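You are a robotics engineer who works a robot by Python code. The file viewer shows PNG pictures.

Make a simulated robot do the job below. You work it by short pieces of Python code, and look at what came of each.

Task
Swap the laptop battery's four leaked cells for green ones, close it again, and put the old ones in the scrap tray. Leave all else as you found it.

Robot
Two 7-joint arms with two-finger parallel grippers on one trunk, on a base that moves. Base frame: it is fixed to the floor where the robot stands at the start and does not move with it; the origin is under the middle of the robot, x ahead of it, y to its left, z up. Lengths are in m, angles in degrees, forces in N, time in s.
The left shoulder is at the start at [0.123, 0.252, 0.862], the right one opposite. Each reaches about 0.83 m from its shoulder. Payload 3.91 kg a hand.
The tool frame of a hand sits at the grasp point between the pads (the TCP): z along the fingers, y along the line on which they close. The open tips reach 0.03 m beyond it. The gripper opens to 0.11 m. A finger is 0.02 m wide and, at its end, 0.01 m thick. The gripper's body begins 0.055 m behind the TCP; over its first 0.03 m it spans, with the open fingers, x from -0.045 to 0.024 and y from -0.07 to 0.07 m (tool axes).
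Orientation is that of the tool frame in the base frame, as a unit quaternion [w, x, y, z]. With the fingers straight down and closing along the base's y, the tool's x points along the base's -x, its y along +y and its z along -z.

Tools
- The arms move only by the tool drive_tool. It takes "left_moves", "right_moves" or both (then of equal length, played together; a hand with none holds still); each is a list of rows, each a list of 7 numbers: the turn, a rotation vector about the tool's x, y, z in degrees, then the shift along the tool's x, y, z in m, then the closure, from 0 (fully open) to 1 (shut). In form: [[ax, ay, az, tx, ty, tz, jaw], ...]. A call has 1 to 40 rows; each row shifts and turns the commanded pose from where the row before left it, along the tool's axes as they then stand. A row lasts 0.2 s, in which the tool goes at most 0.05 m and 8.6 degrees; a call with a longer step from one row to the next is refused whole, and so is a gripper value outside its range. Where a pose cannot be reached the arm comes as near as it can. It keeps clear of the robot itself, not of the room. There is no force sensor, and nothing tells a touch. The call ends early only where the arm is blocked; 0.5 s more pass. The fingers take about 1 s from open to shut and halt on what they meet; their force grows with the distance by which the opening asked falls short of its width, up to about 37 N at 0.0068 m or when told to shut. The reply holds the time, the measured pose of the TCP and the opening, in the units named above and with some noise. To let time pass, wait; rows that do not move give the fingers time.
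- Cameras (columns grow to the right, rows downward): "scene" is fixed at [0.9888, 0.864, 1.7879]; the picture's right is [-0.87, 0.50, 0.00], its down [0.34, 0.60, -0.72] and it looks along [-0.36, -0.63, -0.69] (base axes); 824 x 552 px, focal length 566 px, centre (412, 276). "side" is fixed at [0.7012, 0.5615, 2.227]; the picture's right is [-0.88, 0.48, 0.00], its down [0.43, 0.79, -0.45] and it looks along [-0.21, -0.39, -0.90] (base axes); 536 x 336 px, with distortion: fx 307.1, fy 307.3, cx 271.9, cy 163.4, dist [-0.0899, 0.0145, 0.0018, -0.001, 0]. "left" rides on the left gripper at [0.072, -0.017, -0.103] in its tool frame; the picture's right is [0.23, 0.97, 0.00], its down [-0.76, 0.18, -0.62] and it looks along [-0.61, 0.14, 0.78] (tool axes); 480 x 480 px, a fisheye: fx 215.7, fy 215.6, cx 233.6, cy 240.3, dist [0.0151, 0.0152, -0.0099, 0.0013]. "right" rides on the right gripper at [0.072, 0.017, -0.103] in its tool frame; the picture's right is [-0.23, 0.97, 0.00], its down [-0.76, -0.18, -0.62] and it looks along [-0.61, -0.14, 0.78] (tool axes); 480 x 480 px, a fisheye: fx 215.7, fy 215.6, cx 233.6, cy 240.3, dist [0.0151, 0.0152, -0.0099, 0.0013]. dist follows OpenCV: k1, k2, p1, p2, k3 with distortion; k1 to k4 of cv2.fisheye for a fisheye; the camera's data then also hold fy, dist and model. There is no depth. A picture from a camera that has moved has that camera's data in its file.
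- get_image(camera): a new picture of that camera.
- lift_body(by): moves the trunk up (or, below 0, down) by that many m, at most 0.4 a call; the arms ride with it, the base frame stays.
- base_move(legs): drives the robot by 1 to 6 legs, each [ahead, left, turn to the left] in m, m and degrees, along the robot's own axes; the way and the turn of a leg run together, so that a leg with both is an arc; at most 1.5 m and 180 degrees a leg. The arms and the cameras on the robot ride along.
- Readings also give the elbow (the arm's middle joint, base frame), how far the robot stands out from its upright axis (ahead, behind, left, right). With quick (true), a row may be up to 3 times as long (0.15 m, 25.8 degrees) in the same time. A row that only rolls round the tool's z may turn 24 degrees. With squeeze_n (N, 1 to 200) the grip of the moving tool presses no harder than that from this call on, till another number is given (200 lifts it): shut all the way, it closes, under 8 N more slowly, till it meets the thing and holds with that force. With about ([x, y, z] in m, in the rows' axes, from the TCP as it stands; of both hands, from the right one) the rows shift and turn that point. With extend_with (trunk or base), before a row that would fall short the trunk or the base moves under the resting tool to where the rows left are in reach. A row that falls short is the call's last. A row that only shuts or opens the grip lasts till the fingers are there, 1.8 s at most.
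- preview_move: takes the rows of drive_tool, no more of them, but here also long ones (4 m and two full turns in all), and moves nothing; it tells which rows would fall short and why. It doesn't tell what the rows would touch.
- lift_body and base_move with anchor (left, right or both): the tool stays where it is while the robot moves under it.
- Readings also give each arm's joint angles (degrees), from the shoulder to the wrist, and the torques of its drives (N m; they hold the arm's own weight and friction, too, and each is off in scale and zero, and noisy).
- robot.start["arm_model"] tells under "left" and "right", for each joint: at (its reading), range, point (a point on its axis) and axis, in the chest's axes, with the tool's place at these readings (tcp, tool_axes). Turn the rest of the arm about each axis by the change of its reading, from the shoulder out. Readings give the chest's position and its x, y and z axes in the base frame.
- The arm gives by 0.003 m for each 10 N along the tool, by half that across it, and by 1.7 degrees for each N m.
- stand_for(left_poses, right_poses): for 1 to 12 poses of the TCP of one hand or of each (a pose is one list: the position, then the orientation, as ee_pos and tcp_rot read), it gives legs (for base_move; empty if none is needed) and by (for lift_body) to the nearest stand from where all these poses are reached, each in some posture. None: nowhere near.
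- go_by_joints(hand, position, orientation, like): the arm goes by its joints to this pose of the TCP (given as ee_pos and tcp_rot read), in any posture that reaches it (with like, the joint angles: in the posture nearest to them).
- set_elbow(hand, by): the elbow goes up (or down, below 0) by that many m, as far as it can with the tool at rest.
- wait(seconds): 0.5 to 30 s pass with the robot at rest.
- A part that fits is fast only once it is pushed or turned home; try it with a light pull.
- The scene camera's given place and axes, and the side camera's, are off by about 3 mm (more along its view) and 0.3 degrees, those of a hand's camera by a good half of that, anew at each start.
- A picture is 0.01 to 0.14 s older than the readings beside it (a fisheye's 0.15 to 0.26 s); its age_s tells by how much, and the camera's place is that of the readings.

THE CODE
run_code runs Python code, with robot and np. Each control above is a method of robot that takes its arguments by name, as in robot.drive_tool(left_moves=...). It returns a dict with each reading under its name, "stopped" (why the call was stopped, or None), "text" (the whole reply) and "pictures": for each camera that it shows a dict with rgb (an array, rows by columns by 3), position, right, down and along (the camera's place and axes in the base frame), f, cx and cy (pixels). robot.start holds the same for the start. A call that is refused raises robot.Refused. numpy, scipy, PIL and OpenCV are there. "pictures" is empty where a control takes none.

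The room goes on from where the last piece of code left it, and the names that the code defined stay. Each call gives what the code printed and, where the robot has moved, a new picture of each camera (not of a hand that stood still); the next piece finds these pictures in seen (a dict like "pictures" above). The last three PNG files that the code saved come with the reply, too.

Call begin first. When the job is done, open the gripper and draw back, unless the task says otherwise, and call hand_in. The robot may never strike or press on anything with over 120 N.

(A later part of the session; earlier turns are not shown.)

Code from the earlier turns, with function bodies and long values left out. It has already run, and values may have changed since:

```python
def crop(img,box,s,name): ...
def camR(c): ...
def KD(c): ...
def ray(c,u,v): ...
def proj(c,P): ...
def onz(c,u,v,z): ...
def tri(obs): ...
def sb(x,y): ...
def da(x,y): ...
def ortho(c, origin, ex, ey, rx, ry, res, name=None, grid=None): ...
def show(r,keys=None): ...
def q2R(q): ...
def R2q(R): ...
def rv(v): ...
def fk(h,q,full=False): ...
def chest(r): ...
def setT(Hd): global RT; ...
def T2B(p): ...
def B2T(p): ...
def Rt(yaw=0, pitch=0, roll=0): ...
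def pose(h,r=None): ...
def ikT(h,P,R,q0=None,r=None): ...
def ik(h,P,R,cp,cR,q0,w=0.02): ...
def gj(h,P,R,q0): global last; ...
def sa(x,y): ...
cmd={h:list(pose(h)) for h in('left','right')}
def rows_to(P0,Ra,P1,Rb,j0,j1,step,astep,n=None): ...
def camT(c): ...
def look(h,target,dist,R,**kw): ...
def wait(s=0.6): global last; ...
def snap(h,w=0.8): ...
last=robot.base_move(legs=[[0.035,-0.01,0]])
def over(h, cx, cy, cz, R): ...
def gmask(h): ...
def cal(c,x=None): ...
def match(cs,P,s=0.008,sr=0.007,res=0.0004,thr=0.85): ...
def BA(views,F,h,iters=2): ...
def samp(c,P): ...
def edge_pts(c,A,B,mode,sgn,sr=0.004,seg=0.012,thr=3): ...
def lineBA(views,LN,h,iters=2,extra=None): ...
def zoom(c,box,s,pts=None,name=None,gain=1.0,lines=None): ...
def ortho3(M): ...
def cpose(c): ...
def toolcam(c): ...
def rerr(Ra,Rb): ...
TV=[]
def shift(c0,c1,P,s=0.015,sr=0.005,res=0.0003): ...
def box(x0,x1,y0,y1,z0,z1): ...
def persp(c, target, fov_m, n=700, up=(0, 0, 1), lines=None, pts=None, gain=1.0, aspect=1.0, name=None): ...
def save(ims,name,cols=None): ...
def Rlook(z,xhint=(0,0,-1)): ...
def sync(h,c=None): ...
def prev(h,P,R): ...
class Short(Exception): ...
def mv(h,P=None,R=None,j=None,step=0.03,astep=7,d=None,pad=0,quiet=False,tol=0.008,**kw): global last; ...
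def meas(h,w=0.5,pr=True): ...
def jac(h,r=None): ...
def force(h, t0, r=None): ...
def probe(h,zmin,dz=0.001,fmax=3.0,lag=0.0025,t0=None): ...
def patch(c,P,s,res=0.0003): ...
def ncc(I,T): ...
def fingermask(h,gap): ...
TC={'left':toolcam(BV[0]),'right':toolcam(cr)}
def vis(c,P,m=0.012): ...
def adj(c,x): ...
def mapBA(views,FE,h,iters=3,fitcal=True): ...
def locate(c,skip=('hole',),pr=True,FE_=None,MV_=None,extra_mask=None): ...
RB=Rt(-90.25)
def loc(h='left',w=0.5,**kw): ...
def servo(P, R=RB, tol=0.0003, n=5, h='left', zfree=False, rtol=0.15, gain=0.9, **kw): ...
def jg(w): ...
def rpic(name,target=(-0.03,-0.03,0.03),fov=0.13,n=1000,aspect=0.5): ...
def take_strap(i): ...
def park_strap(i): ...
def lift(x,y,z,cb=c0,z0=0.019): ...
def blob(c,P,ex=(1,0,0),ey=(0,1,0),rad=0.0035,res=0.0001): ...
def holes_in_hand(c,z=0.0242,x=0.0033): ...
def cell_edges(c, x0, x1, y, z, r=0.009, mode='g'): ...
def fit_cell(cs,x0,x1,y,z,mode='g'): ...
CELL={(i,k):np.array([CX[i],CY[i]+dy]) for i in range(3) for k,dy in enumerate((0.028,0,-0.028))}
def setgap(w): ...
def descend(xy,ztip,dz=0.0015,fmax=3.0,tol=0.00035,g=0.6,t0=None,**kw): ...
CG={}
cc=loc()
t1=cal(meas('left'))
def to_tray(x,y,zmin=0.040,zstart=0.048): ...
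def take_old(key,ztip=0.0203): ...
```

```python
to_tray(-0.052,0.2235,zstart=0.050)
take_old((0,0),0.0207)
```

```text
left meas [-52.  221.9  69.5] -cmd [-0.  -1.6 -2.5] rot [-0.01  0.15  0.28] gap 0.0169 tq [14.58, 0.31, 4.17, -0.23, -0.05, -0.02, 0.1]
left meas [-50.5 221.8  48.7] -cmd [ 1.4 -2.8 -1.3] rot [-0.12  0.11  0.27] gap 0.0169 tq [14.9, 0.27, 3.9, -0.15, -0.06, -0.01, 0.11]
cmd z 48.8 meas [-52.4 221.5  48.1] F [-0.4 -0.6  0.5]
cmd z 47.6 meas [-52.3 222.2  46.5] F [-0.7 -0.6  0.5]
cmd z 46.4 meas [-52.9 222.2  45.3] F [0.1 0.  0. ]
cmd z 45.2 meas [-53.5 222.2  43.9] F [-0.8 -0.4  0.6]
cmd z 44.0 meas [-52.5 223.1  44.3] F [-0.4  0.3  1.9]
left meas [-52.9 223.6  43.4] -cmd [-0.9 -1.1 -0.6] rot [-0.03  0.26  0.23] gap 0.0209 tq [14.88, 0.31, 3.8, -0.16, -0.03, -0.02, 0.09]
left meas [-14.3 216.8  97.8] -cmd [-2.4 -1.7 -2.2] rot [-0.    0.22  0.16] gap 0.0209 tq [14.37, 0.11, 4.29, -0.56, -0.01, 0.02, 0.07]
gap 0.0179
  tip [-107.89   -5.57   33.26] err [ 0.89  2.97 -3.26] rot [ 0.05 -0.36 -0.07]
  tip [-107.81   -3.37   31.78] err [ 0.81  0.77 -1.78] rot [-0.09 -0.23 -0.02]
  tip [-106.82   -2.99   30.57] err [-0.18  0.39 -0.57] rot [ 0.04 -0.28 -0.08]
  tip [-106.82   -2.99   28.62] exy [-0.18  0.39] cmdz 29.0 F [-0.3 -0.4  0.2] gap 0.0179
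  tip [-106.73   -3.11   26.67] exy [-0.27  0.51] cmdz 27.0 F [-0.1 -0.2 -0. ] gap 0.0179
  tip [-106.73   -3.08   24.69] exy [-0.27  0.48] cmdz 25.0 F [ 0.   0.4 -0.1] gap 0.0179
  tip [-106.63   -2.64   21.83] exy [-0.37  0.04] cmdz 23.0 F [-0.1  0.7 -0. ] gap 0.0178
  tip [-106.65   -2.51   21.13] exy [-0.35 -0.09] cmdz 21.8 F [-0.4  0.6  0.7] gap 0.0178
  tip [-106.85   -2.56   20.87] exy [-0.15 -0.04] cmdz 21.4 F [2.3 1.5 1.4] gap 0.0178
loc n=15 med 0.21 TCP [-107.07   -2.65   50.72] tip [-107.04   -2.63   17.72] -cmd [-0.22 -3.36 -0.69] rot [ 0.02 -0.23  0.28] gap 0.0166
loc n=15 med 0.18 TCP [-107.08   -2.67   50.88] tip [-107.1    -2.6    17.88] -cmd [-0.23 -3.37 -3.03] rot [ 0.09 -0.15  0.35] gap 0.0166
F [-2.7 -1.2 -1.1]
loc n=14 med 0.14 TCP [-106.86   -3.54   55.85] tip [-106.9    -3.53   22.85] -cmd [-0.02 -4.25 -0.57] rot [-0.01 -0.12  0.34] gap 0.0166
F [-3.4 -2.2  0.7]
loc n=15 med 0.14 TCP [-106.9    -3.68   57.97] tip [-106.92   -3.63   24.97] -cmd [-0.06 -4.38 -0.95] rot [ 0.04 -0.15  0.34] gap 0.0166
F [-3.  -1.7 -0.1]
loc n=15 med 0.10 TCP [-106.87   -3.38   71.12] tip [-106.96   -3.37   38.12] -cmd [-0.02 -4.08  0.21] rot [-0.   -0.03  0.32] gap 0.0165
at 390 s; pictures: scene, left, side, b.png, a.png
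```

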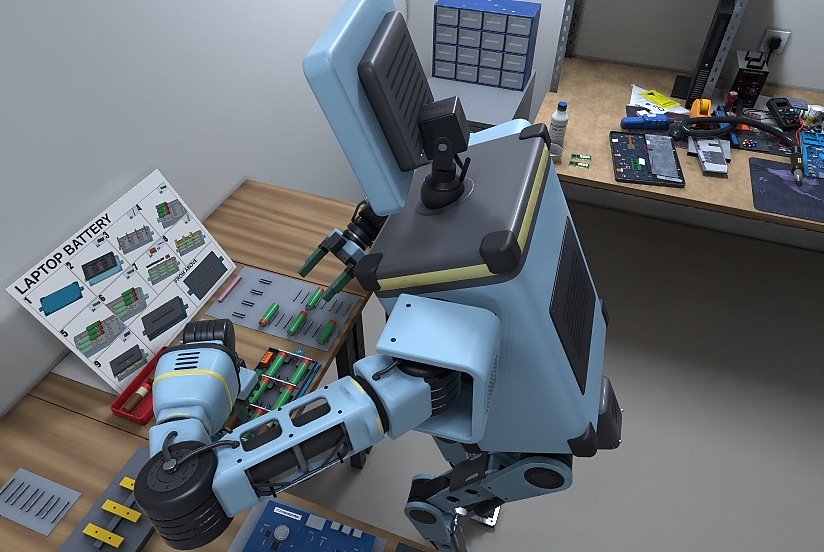

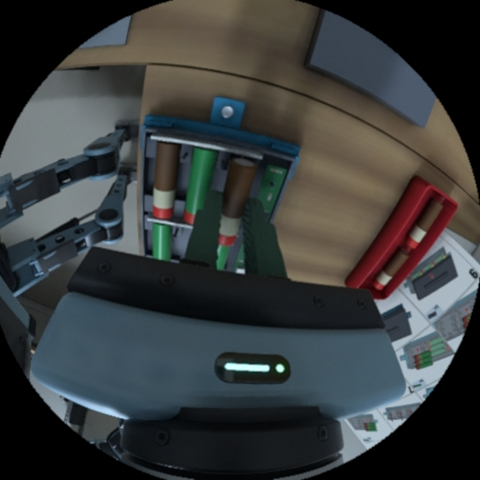

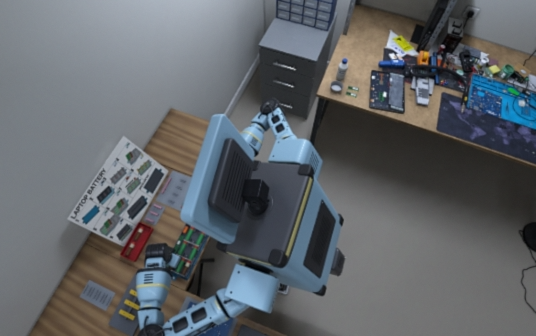

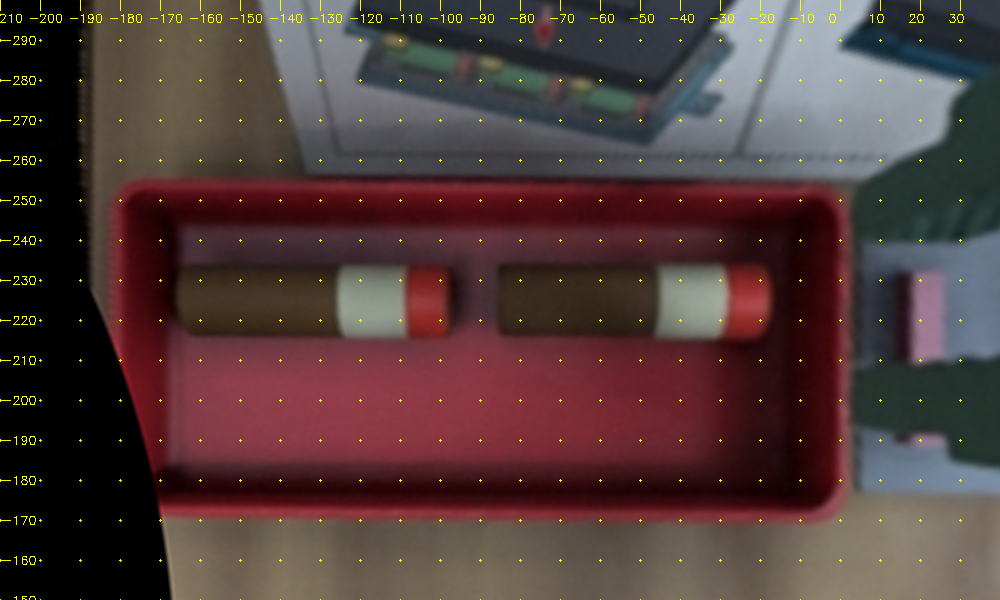

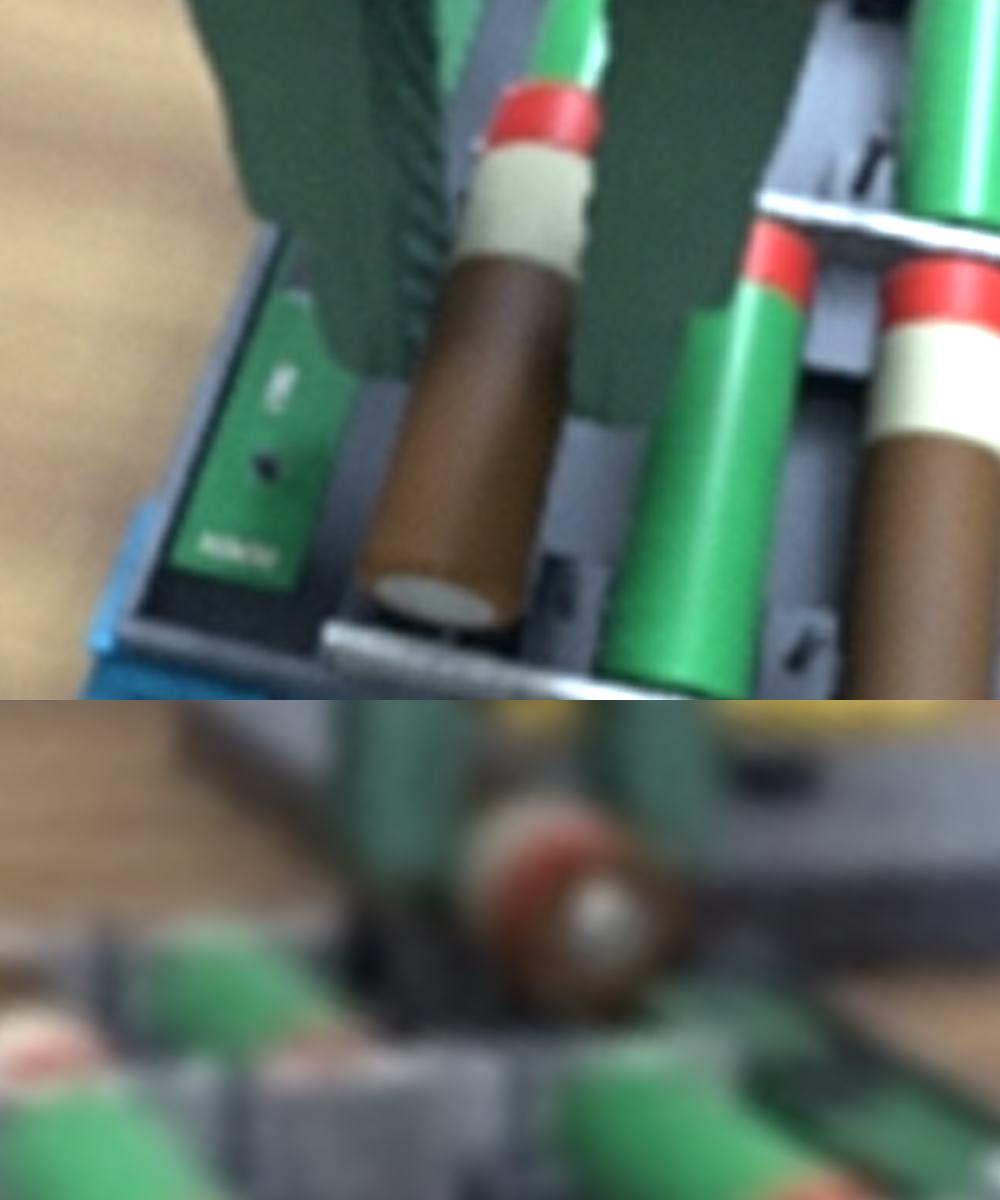

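```python
def rebase(cc=None,h='left'):
    cc=cc or loc(pr=False);cmd[h][0]=cc['P'].copy()
rebase()
def to_tray2(x,y):
    mv('left',[cmd['left'][0][0],cmd['left'][0][1],0.10],step=0.01,quiet=True)
    mv('left',[x,y,0.10],step=0.02,quiet=True)
    mv('left',[x,y,0.074],step=0.007,quiet=True);c=meas('left')
    e=np.array([x,y])-c['p'][:2]
    mv('left',d=(e[0]*0.7,e[1]*0.7,-0.008),step=0.003,quiet=True);c=meas('left')
    ortho(cal(c),(0,0,0.024),[1,0,0],[0,1,0],(-0.21,0.04),(0.15,0.3),0.00025,'a.png',0.01)
    return c
c=to_tray2(-0.128,0.197)
```

```text
left meas [-129.   198.8   73. ] -cmd [-1.   1.8 -1. ] rot [-0.   -0.16  0.27] gap 0.0165 tq [14.18, -0.15, 4.65, -0.26, -0.04, -0.01, 0.09]
left meas [-127.9  196.1   65.2] -cmd [-0.6  0.4 -0.8] rot [-0.08 -0.09  0.25] gap 0.0165 tq [13.91, 0.08, 4.68, -0.32, 0.0, -0.01, 0.1]
at 397 s; pictures: scene, left, side, a.png
```

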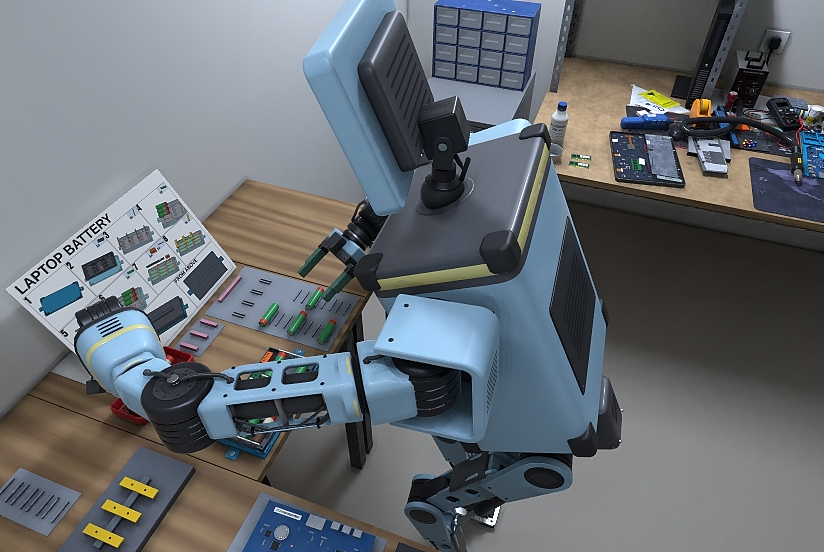

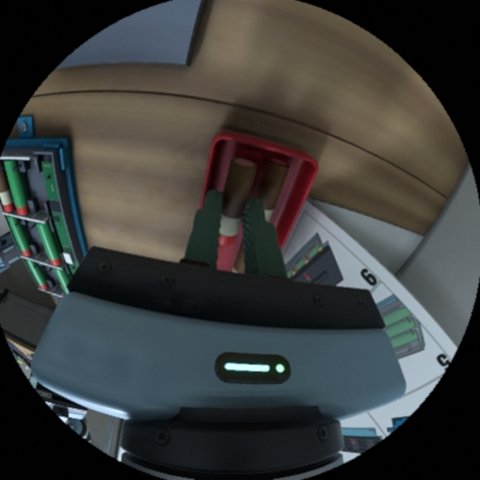

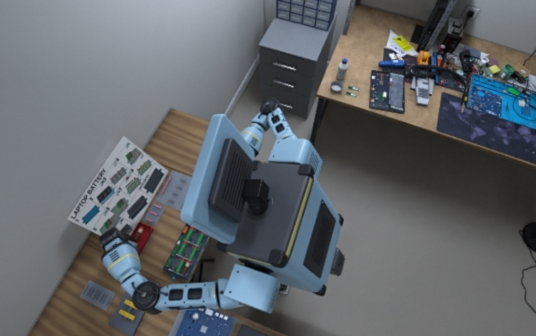

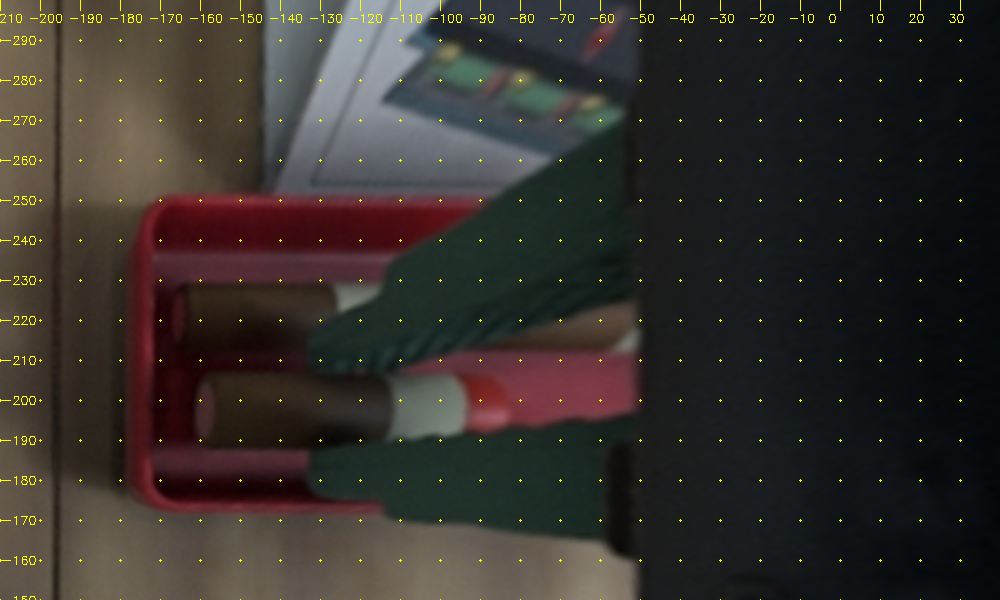

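```python
def finish_tray(dy):
    mv('left',d=(0,dy,0.050-cmd['left'][0][2]),step=0.003,quiet=True);c=meas('left')
    c=probe('left',0.0455,0.0015,1.0)
    mv('left',j=jg(0.0195),quiet=True);c=meas('left')
    mv('left',d=(0,0,0.02),step=0.004,quiet=True)
    mv('left',[-0.01,0.19,0.10],step=0.012,quiet=True);c=meas('left',0.8)
    ortho(cal(c),(0,0,0.011),[1,0,0],[0,1,0],(-0.21,0.04),(0.15,0.3),0.00025,'b.png',0.01)
finish_tray(0.001)
take_old((0,2),0.0207)
```

```text
left meas [-126.6  199.6   48.5] -cmd [ 0.7  2.9 -1.5] rot [ 0.03 -0.14  0.22] gap 0.0165 tq [13.73, 0.96, 4.29, -0.14, -0.12, 0.02, 0.11]
cmd z 48.5 meas [-128.4  198.4   47.4] F [-1.3 -1.  -0.5]
cmd z 47.0 meas [-128.5  198.7   45.9] F [-0.9 -0.2 -0.5]
cmd z 45.5 meas [-127.8  197.4   45. ] F [-0.1 -0.   0.7]
left meas [-128.   197.3   45. ] -cmd [-0.7  0.5 -0.5] rot [ 0.04 -0.2   0.24] gap 0.0197 tq [14.0, -0.19, 4.64, -0.19, -0.03, 0.04, 0.08]
left meas [-10.8 191.7 100. ] -cmd [-0.8  1.7  0. ] rot [ 0.   -0.19  0.23] gap 0.0197 tq [14.1, 0.24, 4.67, -0.18, 0.0, -0.01, 0.09]
gap 0.0179
  tip [-107.86  -56.99   34.09] err [ 0.86 -1.61 -4.09] rot [-0.16  0.01 -0.11]
  tip [-106.58  -57.48   31.66] err [-0.42 -1.12 -1.66] rot [-0.04  0.   -0.12]
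  tip [-107.46  -59.33   29.98] err [0.46 0.73 0.02] rot [-0.12 -0.06 -0.13]
  tip [-106.02  -58.88   29.09] err [-0.98  0.28  0.91] rot [-0.12 -0.1  -0.13]
  tip [-107.14  -59.37   28.26] exy [0.14 0.77] cmdz 28.6 F [-0.4 -0.  -0. ] gap 0.0179
  tip [-106.49  -58.01   27.09] exy [-0.51 -0.59] cmdz 26.6 F [ 0.3  0.  -0.3] gap 0.0179
  tip [-107.4   -58.42   25.02] exy [ 0.4  -0.18] cmdz 24.6 F [-0.1 -0.3 -0.2] gap 0.0179
  tip [-106.28  -58.74   22.62] exy [-0.72  0.14] cmdz 22.6 F [-0.3 -0.1 -0.1] gap 0.018
  tip [-106.6   -58.55   22.46] exy [-0.4  -0.05] cmdz 20.6 F [ 2.3 -1.3  2.2] gap 0.018
  tip [-106.65  -58.55   22.09] exy [-0.35 -0.05] cmdz 18.9 F [ 1.4 -0.6  4.8] gap 0.0179
loc n=18 med 0.21 TCP [-106.65  -58.58   52.12] tip [-106.7   -58.73   19.12] -cmd [1.12 1.05 3.25] rot [-0.29 -0.1   0.29] gap 0.0166
loc n=18 med 0.19 TCP [-106.66  -58.51   52.14] tip [-106.7   -58.7    19.14] -cmd [1.11 1.12 0.77] rot [-0.36 -0.13  0.3 ] gap 0.0166
F [ 1.   0.5 -3.1]
loc n=18 med 0.21 TCP [-107.95  -58.97   53.16] tip [-107.99  -59.16   20.16] -cmd [-0.18  0.66 -0.71] rot [-0.35 -0.12  0.32] gap 0.0163
F [-2.3  0.1 -4.8]
loc n=16 med 0.17 TCP [-107.63  -58.76   55.27] tip [-107.66  -58.89   22.27] -cmd [ 0.14  0.87 -1.11] rot [-0.26 -0.13  0.37] gap 0.0163
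F [-1.6  0.3 -4.2]
loc n=16 med 0.13 TCP [-107.63  -58.16   68.09] tip [-107.69  -58.33   35.09] -cmd [ 0.14  1.47 -0.28] rot [-0.32 -0.08  0.38] gap 0.0163
at 430 s; pictures: scene, left, side, b.png, a.png
```

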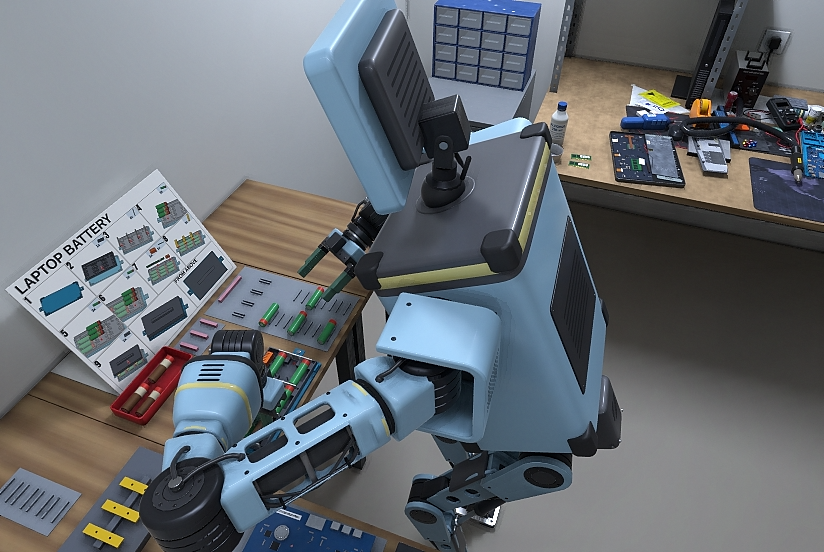

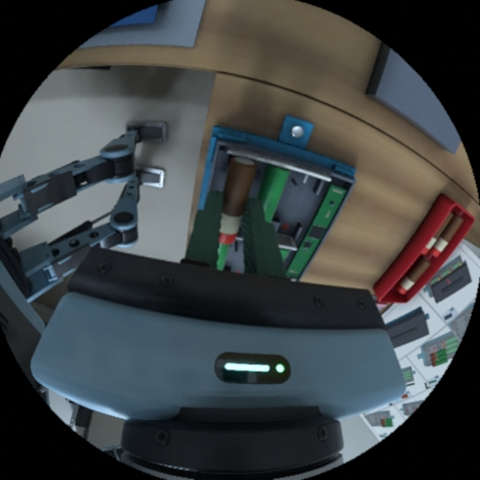

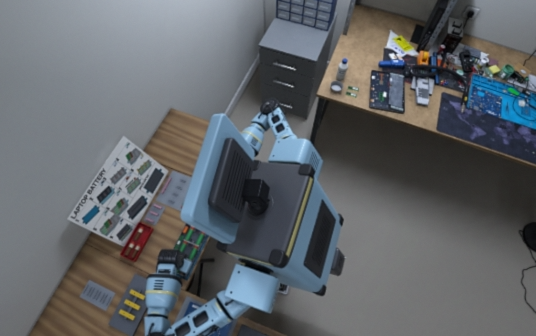

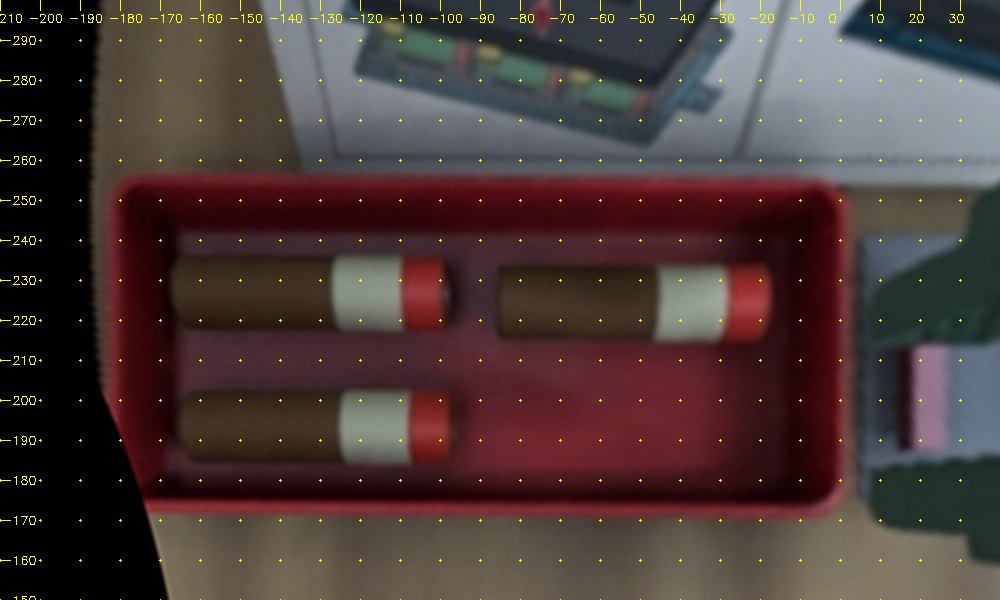

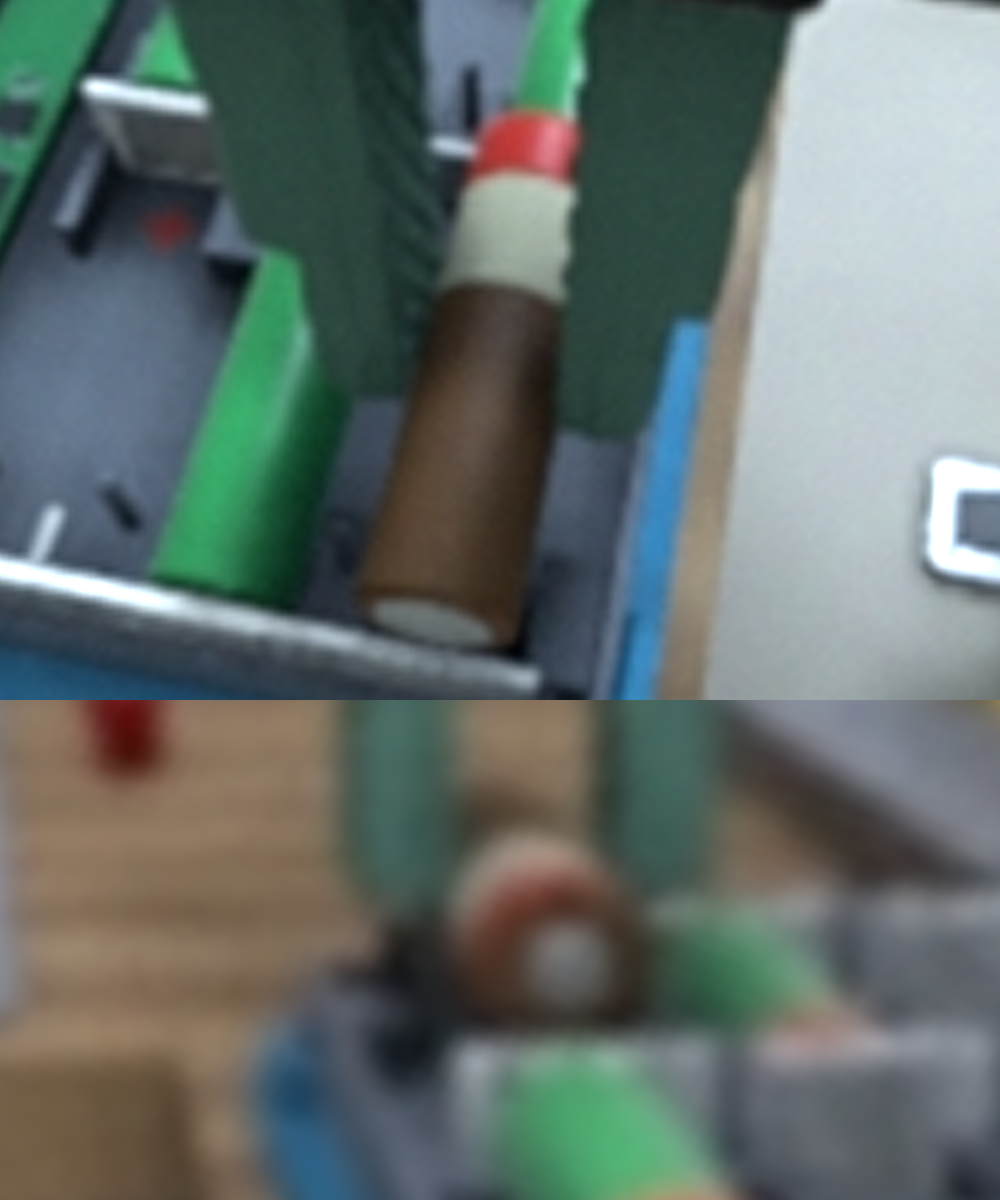

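```python
c=to_tray2(-0.052,0.1965)
assert last['left_finger_gap']>0.014
finish_tray(0.1965-c['p'][1]-0.0005)
EV=[]
for (x,y,z) in [(-0.12,-0.045,0.175),(-0.04,-0.045,0.175),(0.03,-0.03,0.175)]:
    P=over('left',x,y,z,RB)
    mv('left',P,RB,j=0,quiet=True);EV.append(loc(w=0.8))
save([ortho(EV[0],(0,0,0.019),[1,0,0],[0,1,0],(-0.155,0.0),(-0.085,0.04),0.0002,None,0.01)[:,:775],ortho(EV[2],(0,0,0.019),[1,0,0],[0,1,0],(-0.07,0.085),(-0.085,0.04),0.0002,None,0.01)[:,:775]],'c.png',1)
```

```text
left meas [-52.6 198.6  73.8] -cmd [-0.6  2.1 -0.2] rot [-0.01  0.01  0.29] gap 0.0163 tq [14.43, 0.29, 4.76, -0.2, -0.03, -0.04, 0.09]
left meas [-51.9 197.1  65.2] -cmd [-0.3  2.1 -0.8] rot [-0.08  0.02  0.19] gap 0.0163 tq [14.35, 0.27, 4.78, -0.21, -0.04, 0.0, 0.1]
left meas [-53.1 195.8  49. ] -cmd [-1.5  1.8 -1. ] rot [-0.12  0.04  0.16] gap 0.0163 tq [14.37, -0.44, 4.66, 0.01, -0.02, 0.01, 0.1]
cmd z 48.5 meas [-52.6 195.7  47.6] F [ 0.3  0.3 -0. ]
cmd z 47.0 meas [-52.1 195.6  46.4] F [0.7 0.7 0.5]
cmd z 45.5 meas [-52.1 195.4  45.5] F [0.7 1.5 1.6]
left meas [-52.3 194.5  42.8] -cmd [-0.7  0.6 -2.7] rot [ 0.15 -0.02  0.21] gap 0.0193 tq [14.27, -0.29, 4.5, -0.25, -0.02, 0.01, 0.08]
left meas [-10.7 190.5  98.6] -cmd [-0.7  0.5 -1.4] rot [ 0.07 -0.09  0.18] gap 0.0193 tq [14.02, 0.0, 4.89, -0.09, -0.02, -0.01, 0.09]
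loc n=27 med 0.16 TCP [-50.21 -27.53  73.09] tip [-50.19 -27.58  40.09] -cmd [-2.28  0.78  1.09] rot [-0.09 -0.04  0.1 ] gap 0.11
loc n=18 med 0.06 TCP [ 31.45 -27.04  71.42] tip [ 31.48 -27.1   38.42] -cmd [-0.63  1.27 -0.58] rot [-0.1  -0.06  0.07] gap 0.11
loc n=12 med 0.06 TCP [ 98.75 -11.15  72.6 ] tip [ 98.77 -11.22  39.6 ] -cmd [-3.32  2.17  0.6 ] rot [-0.12 -0.04  0.03] gap 0.11
at 454 s; pictures: scene, left, side, a.png, b.png, c.png
```

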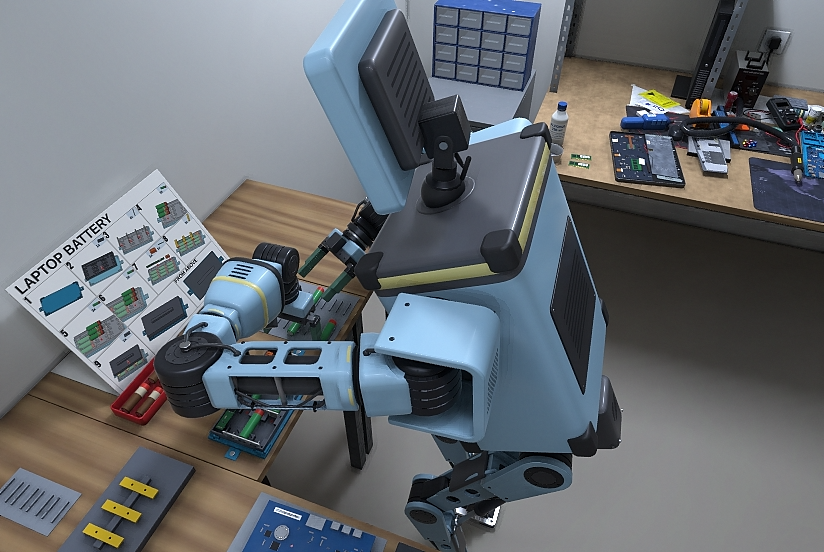

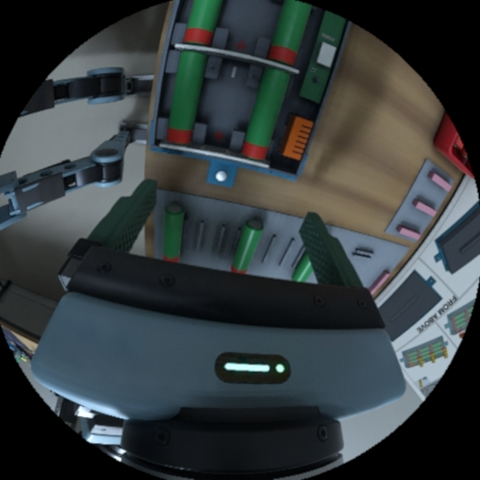

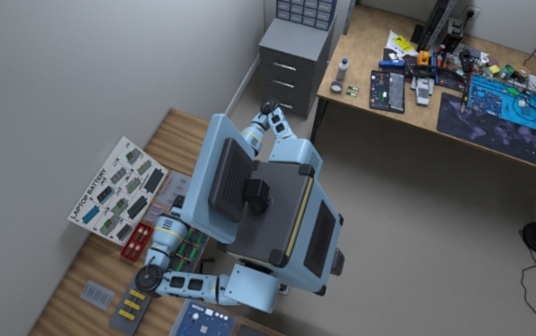

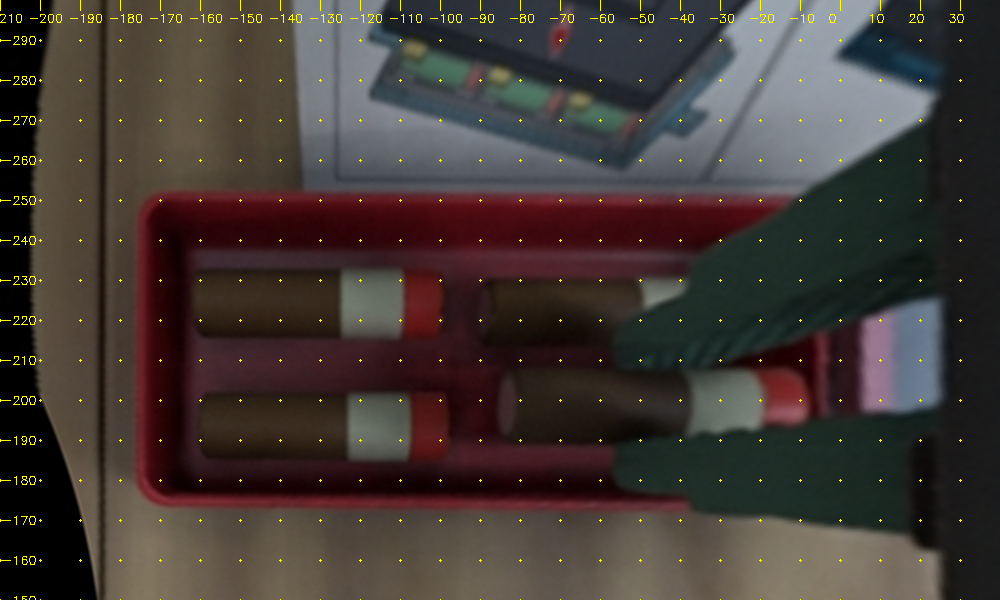

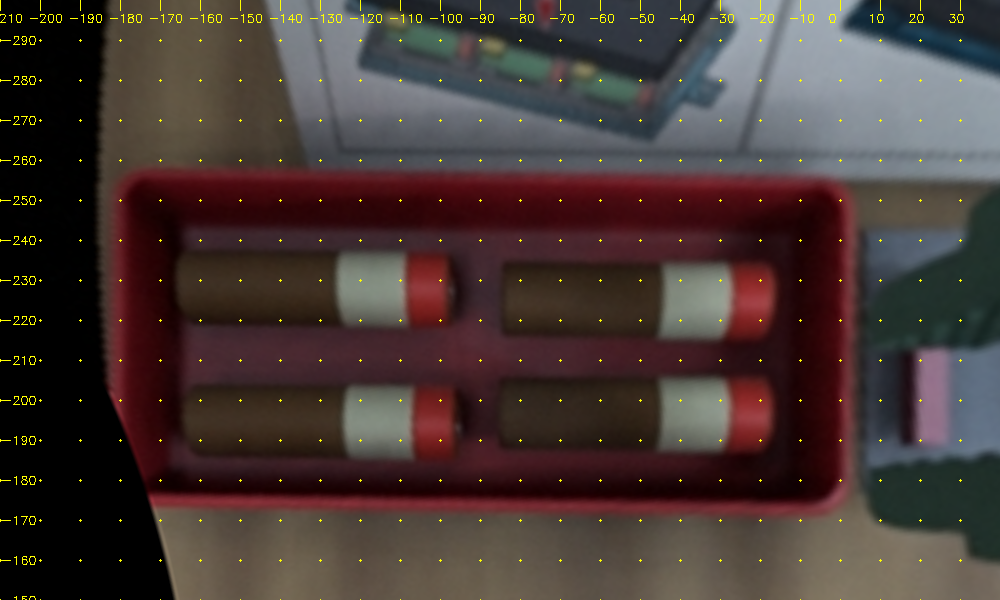

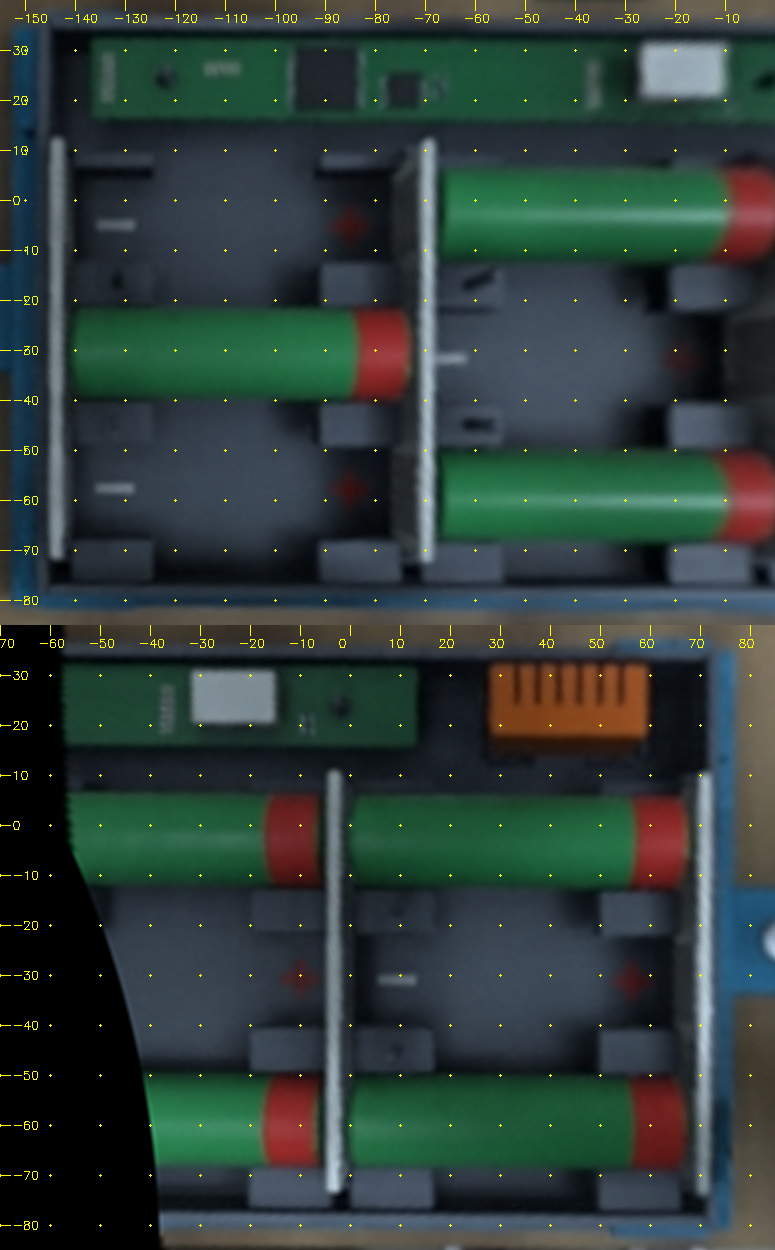

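```python
OBS=[cmd['right'][0].copy(),cmd['right'][1].copy()]
AWAY=OBS[0]+[0.21,0.10,0.02]
print(ikT('right',AWAY,OBS[1]));prev('right',AWAY,OBS[1])
mv('right',AWAY);print(B2T(last['right_elbow']))
NV=[]
for (x,y,z) in [(0.11,-0.035,0.18),(0.16,0.0,0.18),(0.13,0.06,0.18)]:
    P=over('left',x,y,z,RB)
    mv('left',P,RB);NV.append(cal(meas('left',0.8)))
for k,c in zip('abc',NV): ortho(c,(0,0,0.0105),[1,0,0],[0,1,0],(0.11,0.31),(-0.08,0.12),0.0002,k+'.png',0.01)
```

```text
(array([ 32.7855,  55.48  ,  -3.3837, 114.5181,  96.0283, -57.368 , -28.1447]), np.float64(5.386488177723257e-05), np.float64(29.481867564823332), array([ 0.6725, -0.2971,  0.1624]))
every row is in reach
right at [0.4263 0.0664 0.1468] err mm [ 0.5 -0.1 -1.4] rot [0.22 0.05 0.17] gap 0.1098 q [106  81 -99 114 136 -25 -53]
[ 0.7222 -0.2687  0.3289]
left at [ 0.1816 -0.0156  0.0758] err mm [-0.4  2.7 -1.2] rot [-0.36  0.01  0.08] gap 0.11 q [111   6 -98  97  84 -82   0]
left meas [181.  -15.8  76.7] -cmd [-1.   2.5 -0.3] rot [-0.06 -0.05  0.09] gap 0.11 tq [11.09, -0.17, 5.75, 0.6, 0.0, -0.02, 0.11]
left at [0.2323 0.0193 0.0758] err mm [ 0.3  2.6 -1.2] rot [-0.36  0.01  0.08] gap 0.11 q [110  -4 -98  80  86 -82  -8]
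left meas [232.   19.7  75.3] -cmd [-0.   3.  -1.7] rot [-0.15 -0.04  0.07] gap 0.11 tq [11.66, -0.51, 5.47, 0.38, 0.01, -0.03, 0.1]
left at [0.2051 0.0792 0.0768] err mm [ 3.1  2.5 -0.2] rot [-0.29 -0.14  0.08] gap 0.11 q [110  -2 -96  70  86 -83 -19]
left meas [204.8  79.   77.6] -cmd [2.8 2.3 0.6] rot [-0.1  -0.1   0.08] gap 0.11 tq [12.42, -0.57, 5.08, 0.38, -0.01, -0.04, 0.08]
at 462 s; pictures: scene, right, left, side, a.png, b.png, c.png
```

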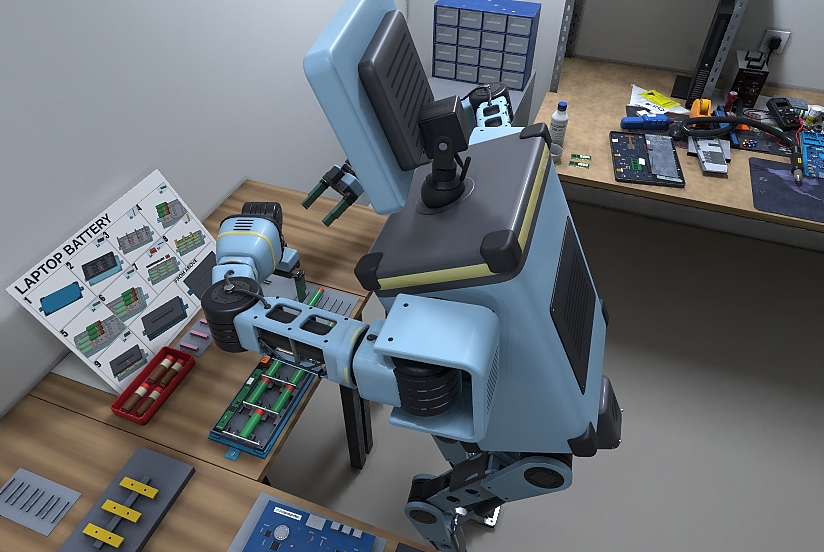

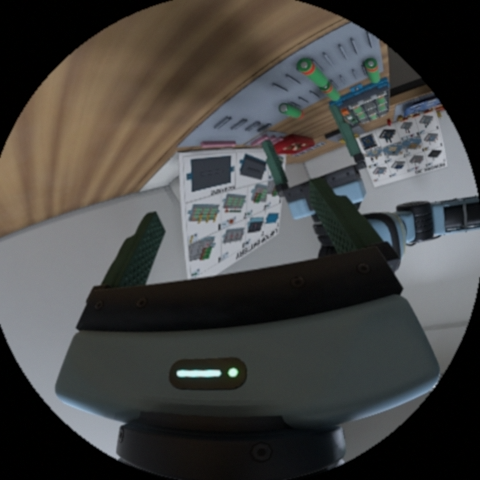

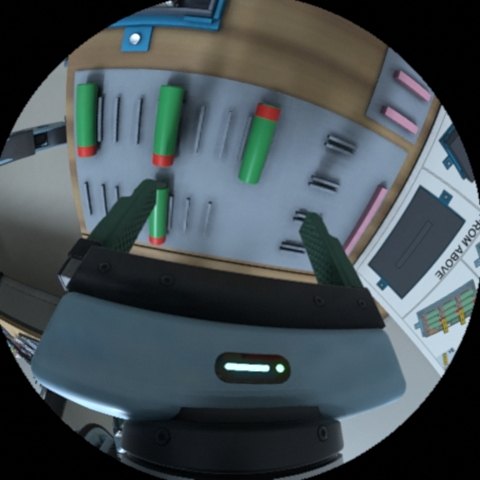

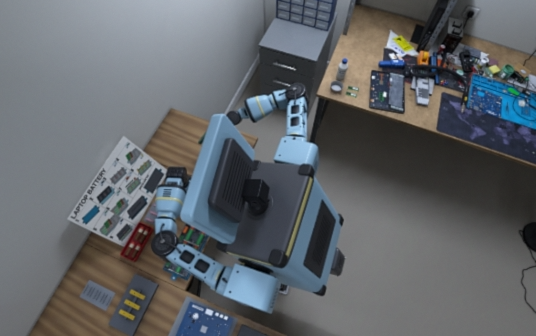

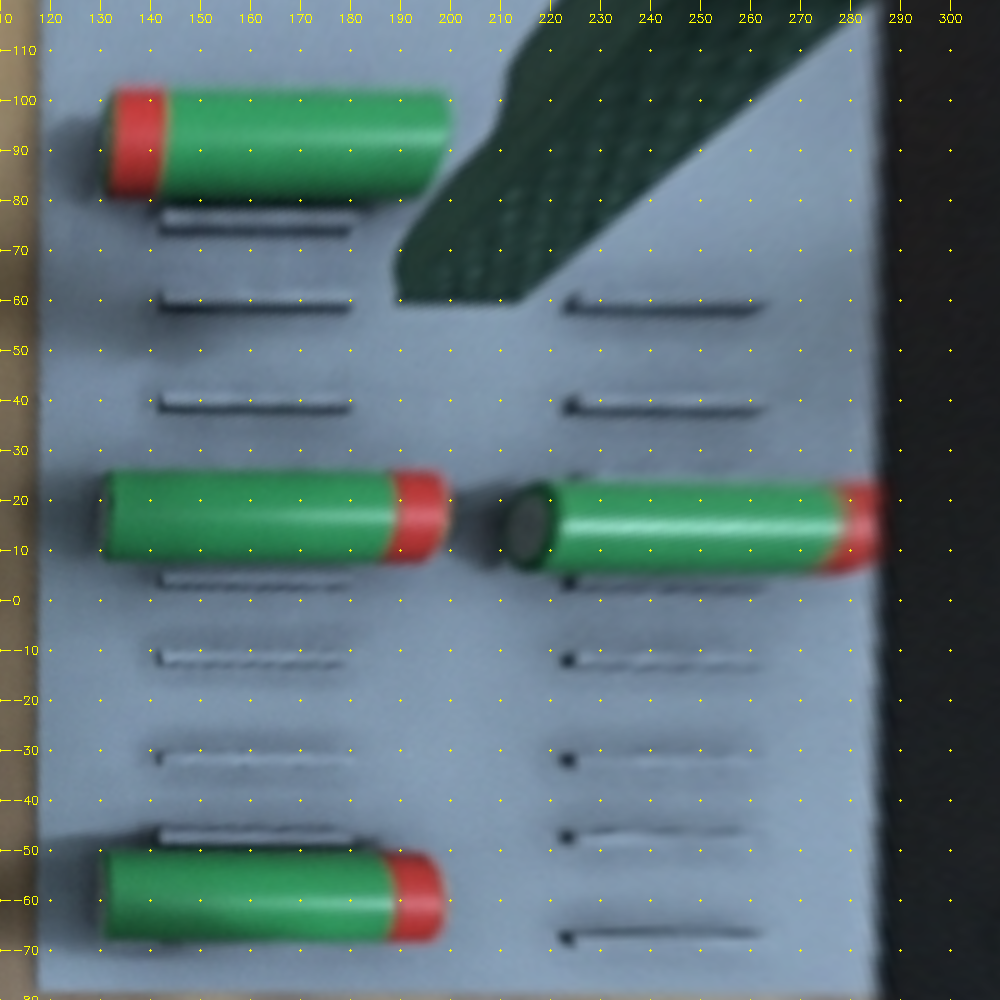

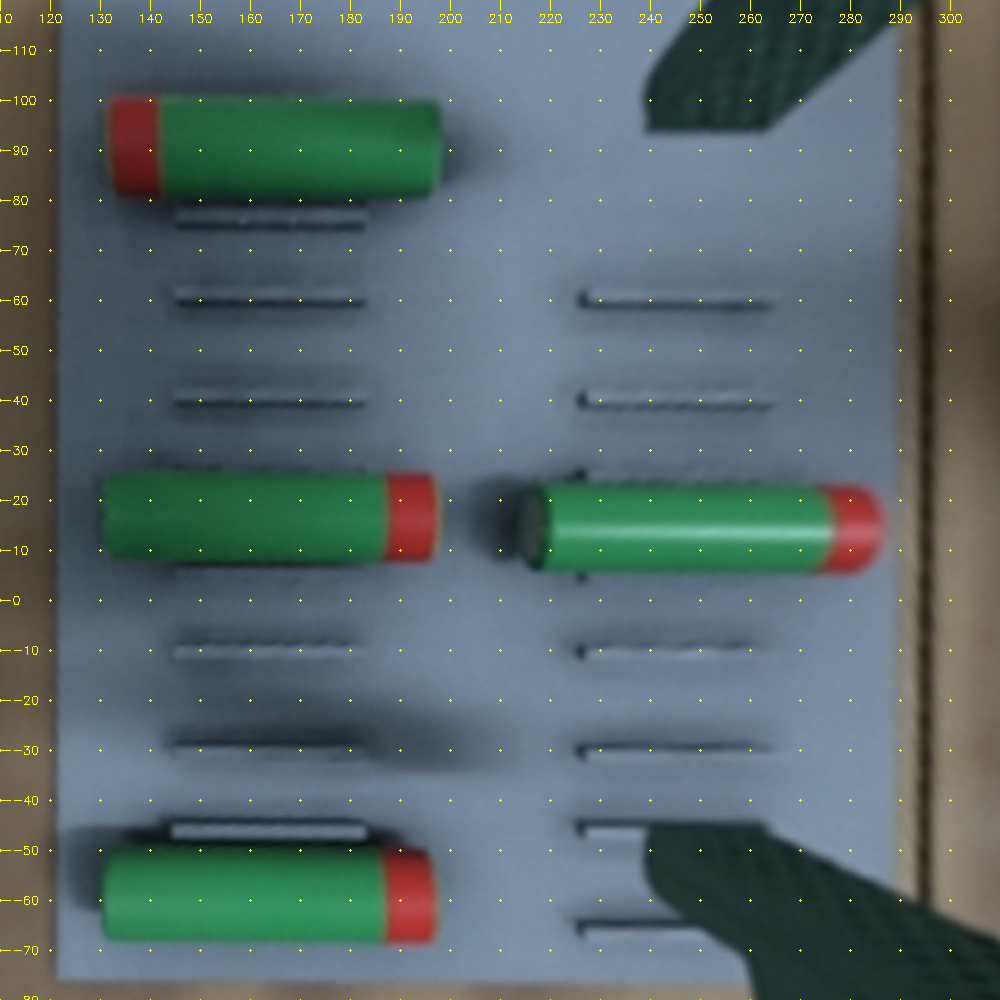

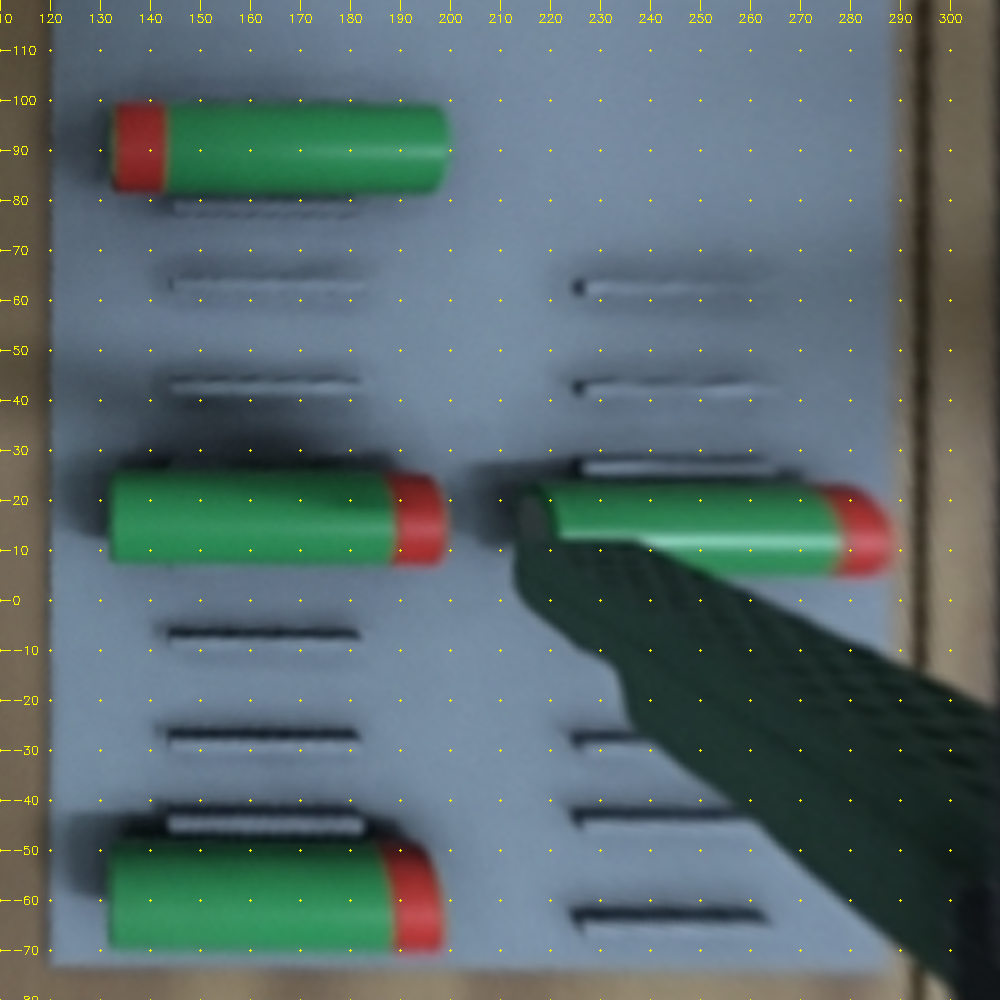

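```python
NEW={'A':np.array([0.1645,0.0165]),'B':np.array([0.1645,-0.059]),'C':np.array([0.249,0.0145]),'D':np.array([0.1648,0.0905])}
def cell_in_tool(c,zc,ys=0.0):
    t=dict(TC['left']);t['rgb']=c['rgb'];t['h']='left';t['mask']=np.ones((480,480),np.uint8)
    return t
def pick_new(k,R=RB,gap=0.028):
    xy=NEW[k]
    mv('left',[cmd['left'][0][0],cmd['left'][0][1],0.09],quiet=True)
    mv('left',[*xy,0.09],R,j=jg(gap),step=0.025,squeeze_n=200,quiet=True)
    mv('left',[*xy,0.056],step=0.007,quiet=True);c=meas('left')
    e=xy-c['p'][:2]
    mv('left',d=(e[0]*0.7,e[1]*0.7,0.046-c['p'][2]),step=0.003,quiet=True);c=meas('left')
    return c
def show_tool(c,name,z=0.0315,lines=None):
    t=cell_in_tool(c,0)
    return ortho(t,(0,0,z),[-1,0,0],[0,1,0],(-0.05,0.055),(-0.022,0.022),0.0001,name,0.005)
c=pick_new('A')
show_tool(c,'a.png',0.0355);
```

```text
left meas [165.2  19.6  54.3] -cmd [ 0.7  3.1 -1.7] rot [-0.19  0.06  0.11] gap 0.0285 tq [11.39, -0.9, 5.5, 0.48, 0.0, -0.03, 0.07]
left meas [164.3  16.2  47.1] -cmd [ 0.4  1.9 -0.6] rot [-0.19  0.13  0.07] gap 0.0285 tq [11.66, -0.49, 5.39, 0.6, 0.0, -0.01, 0.08]
at 467 s; pictures: scene, left, side, a.png
```

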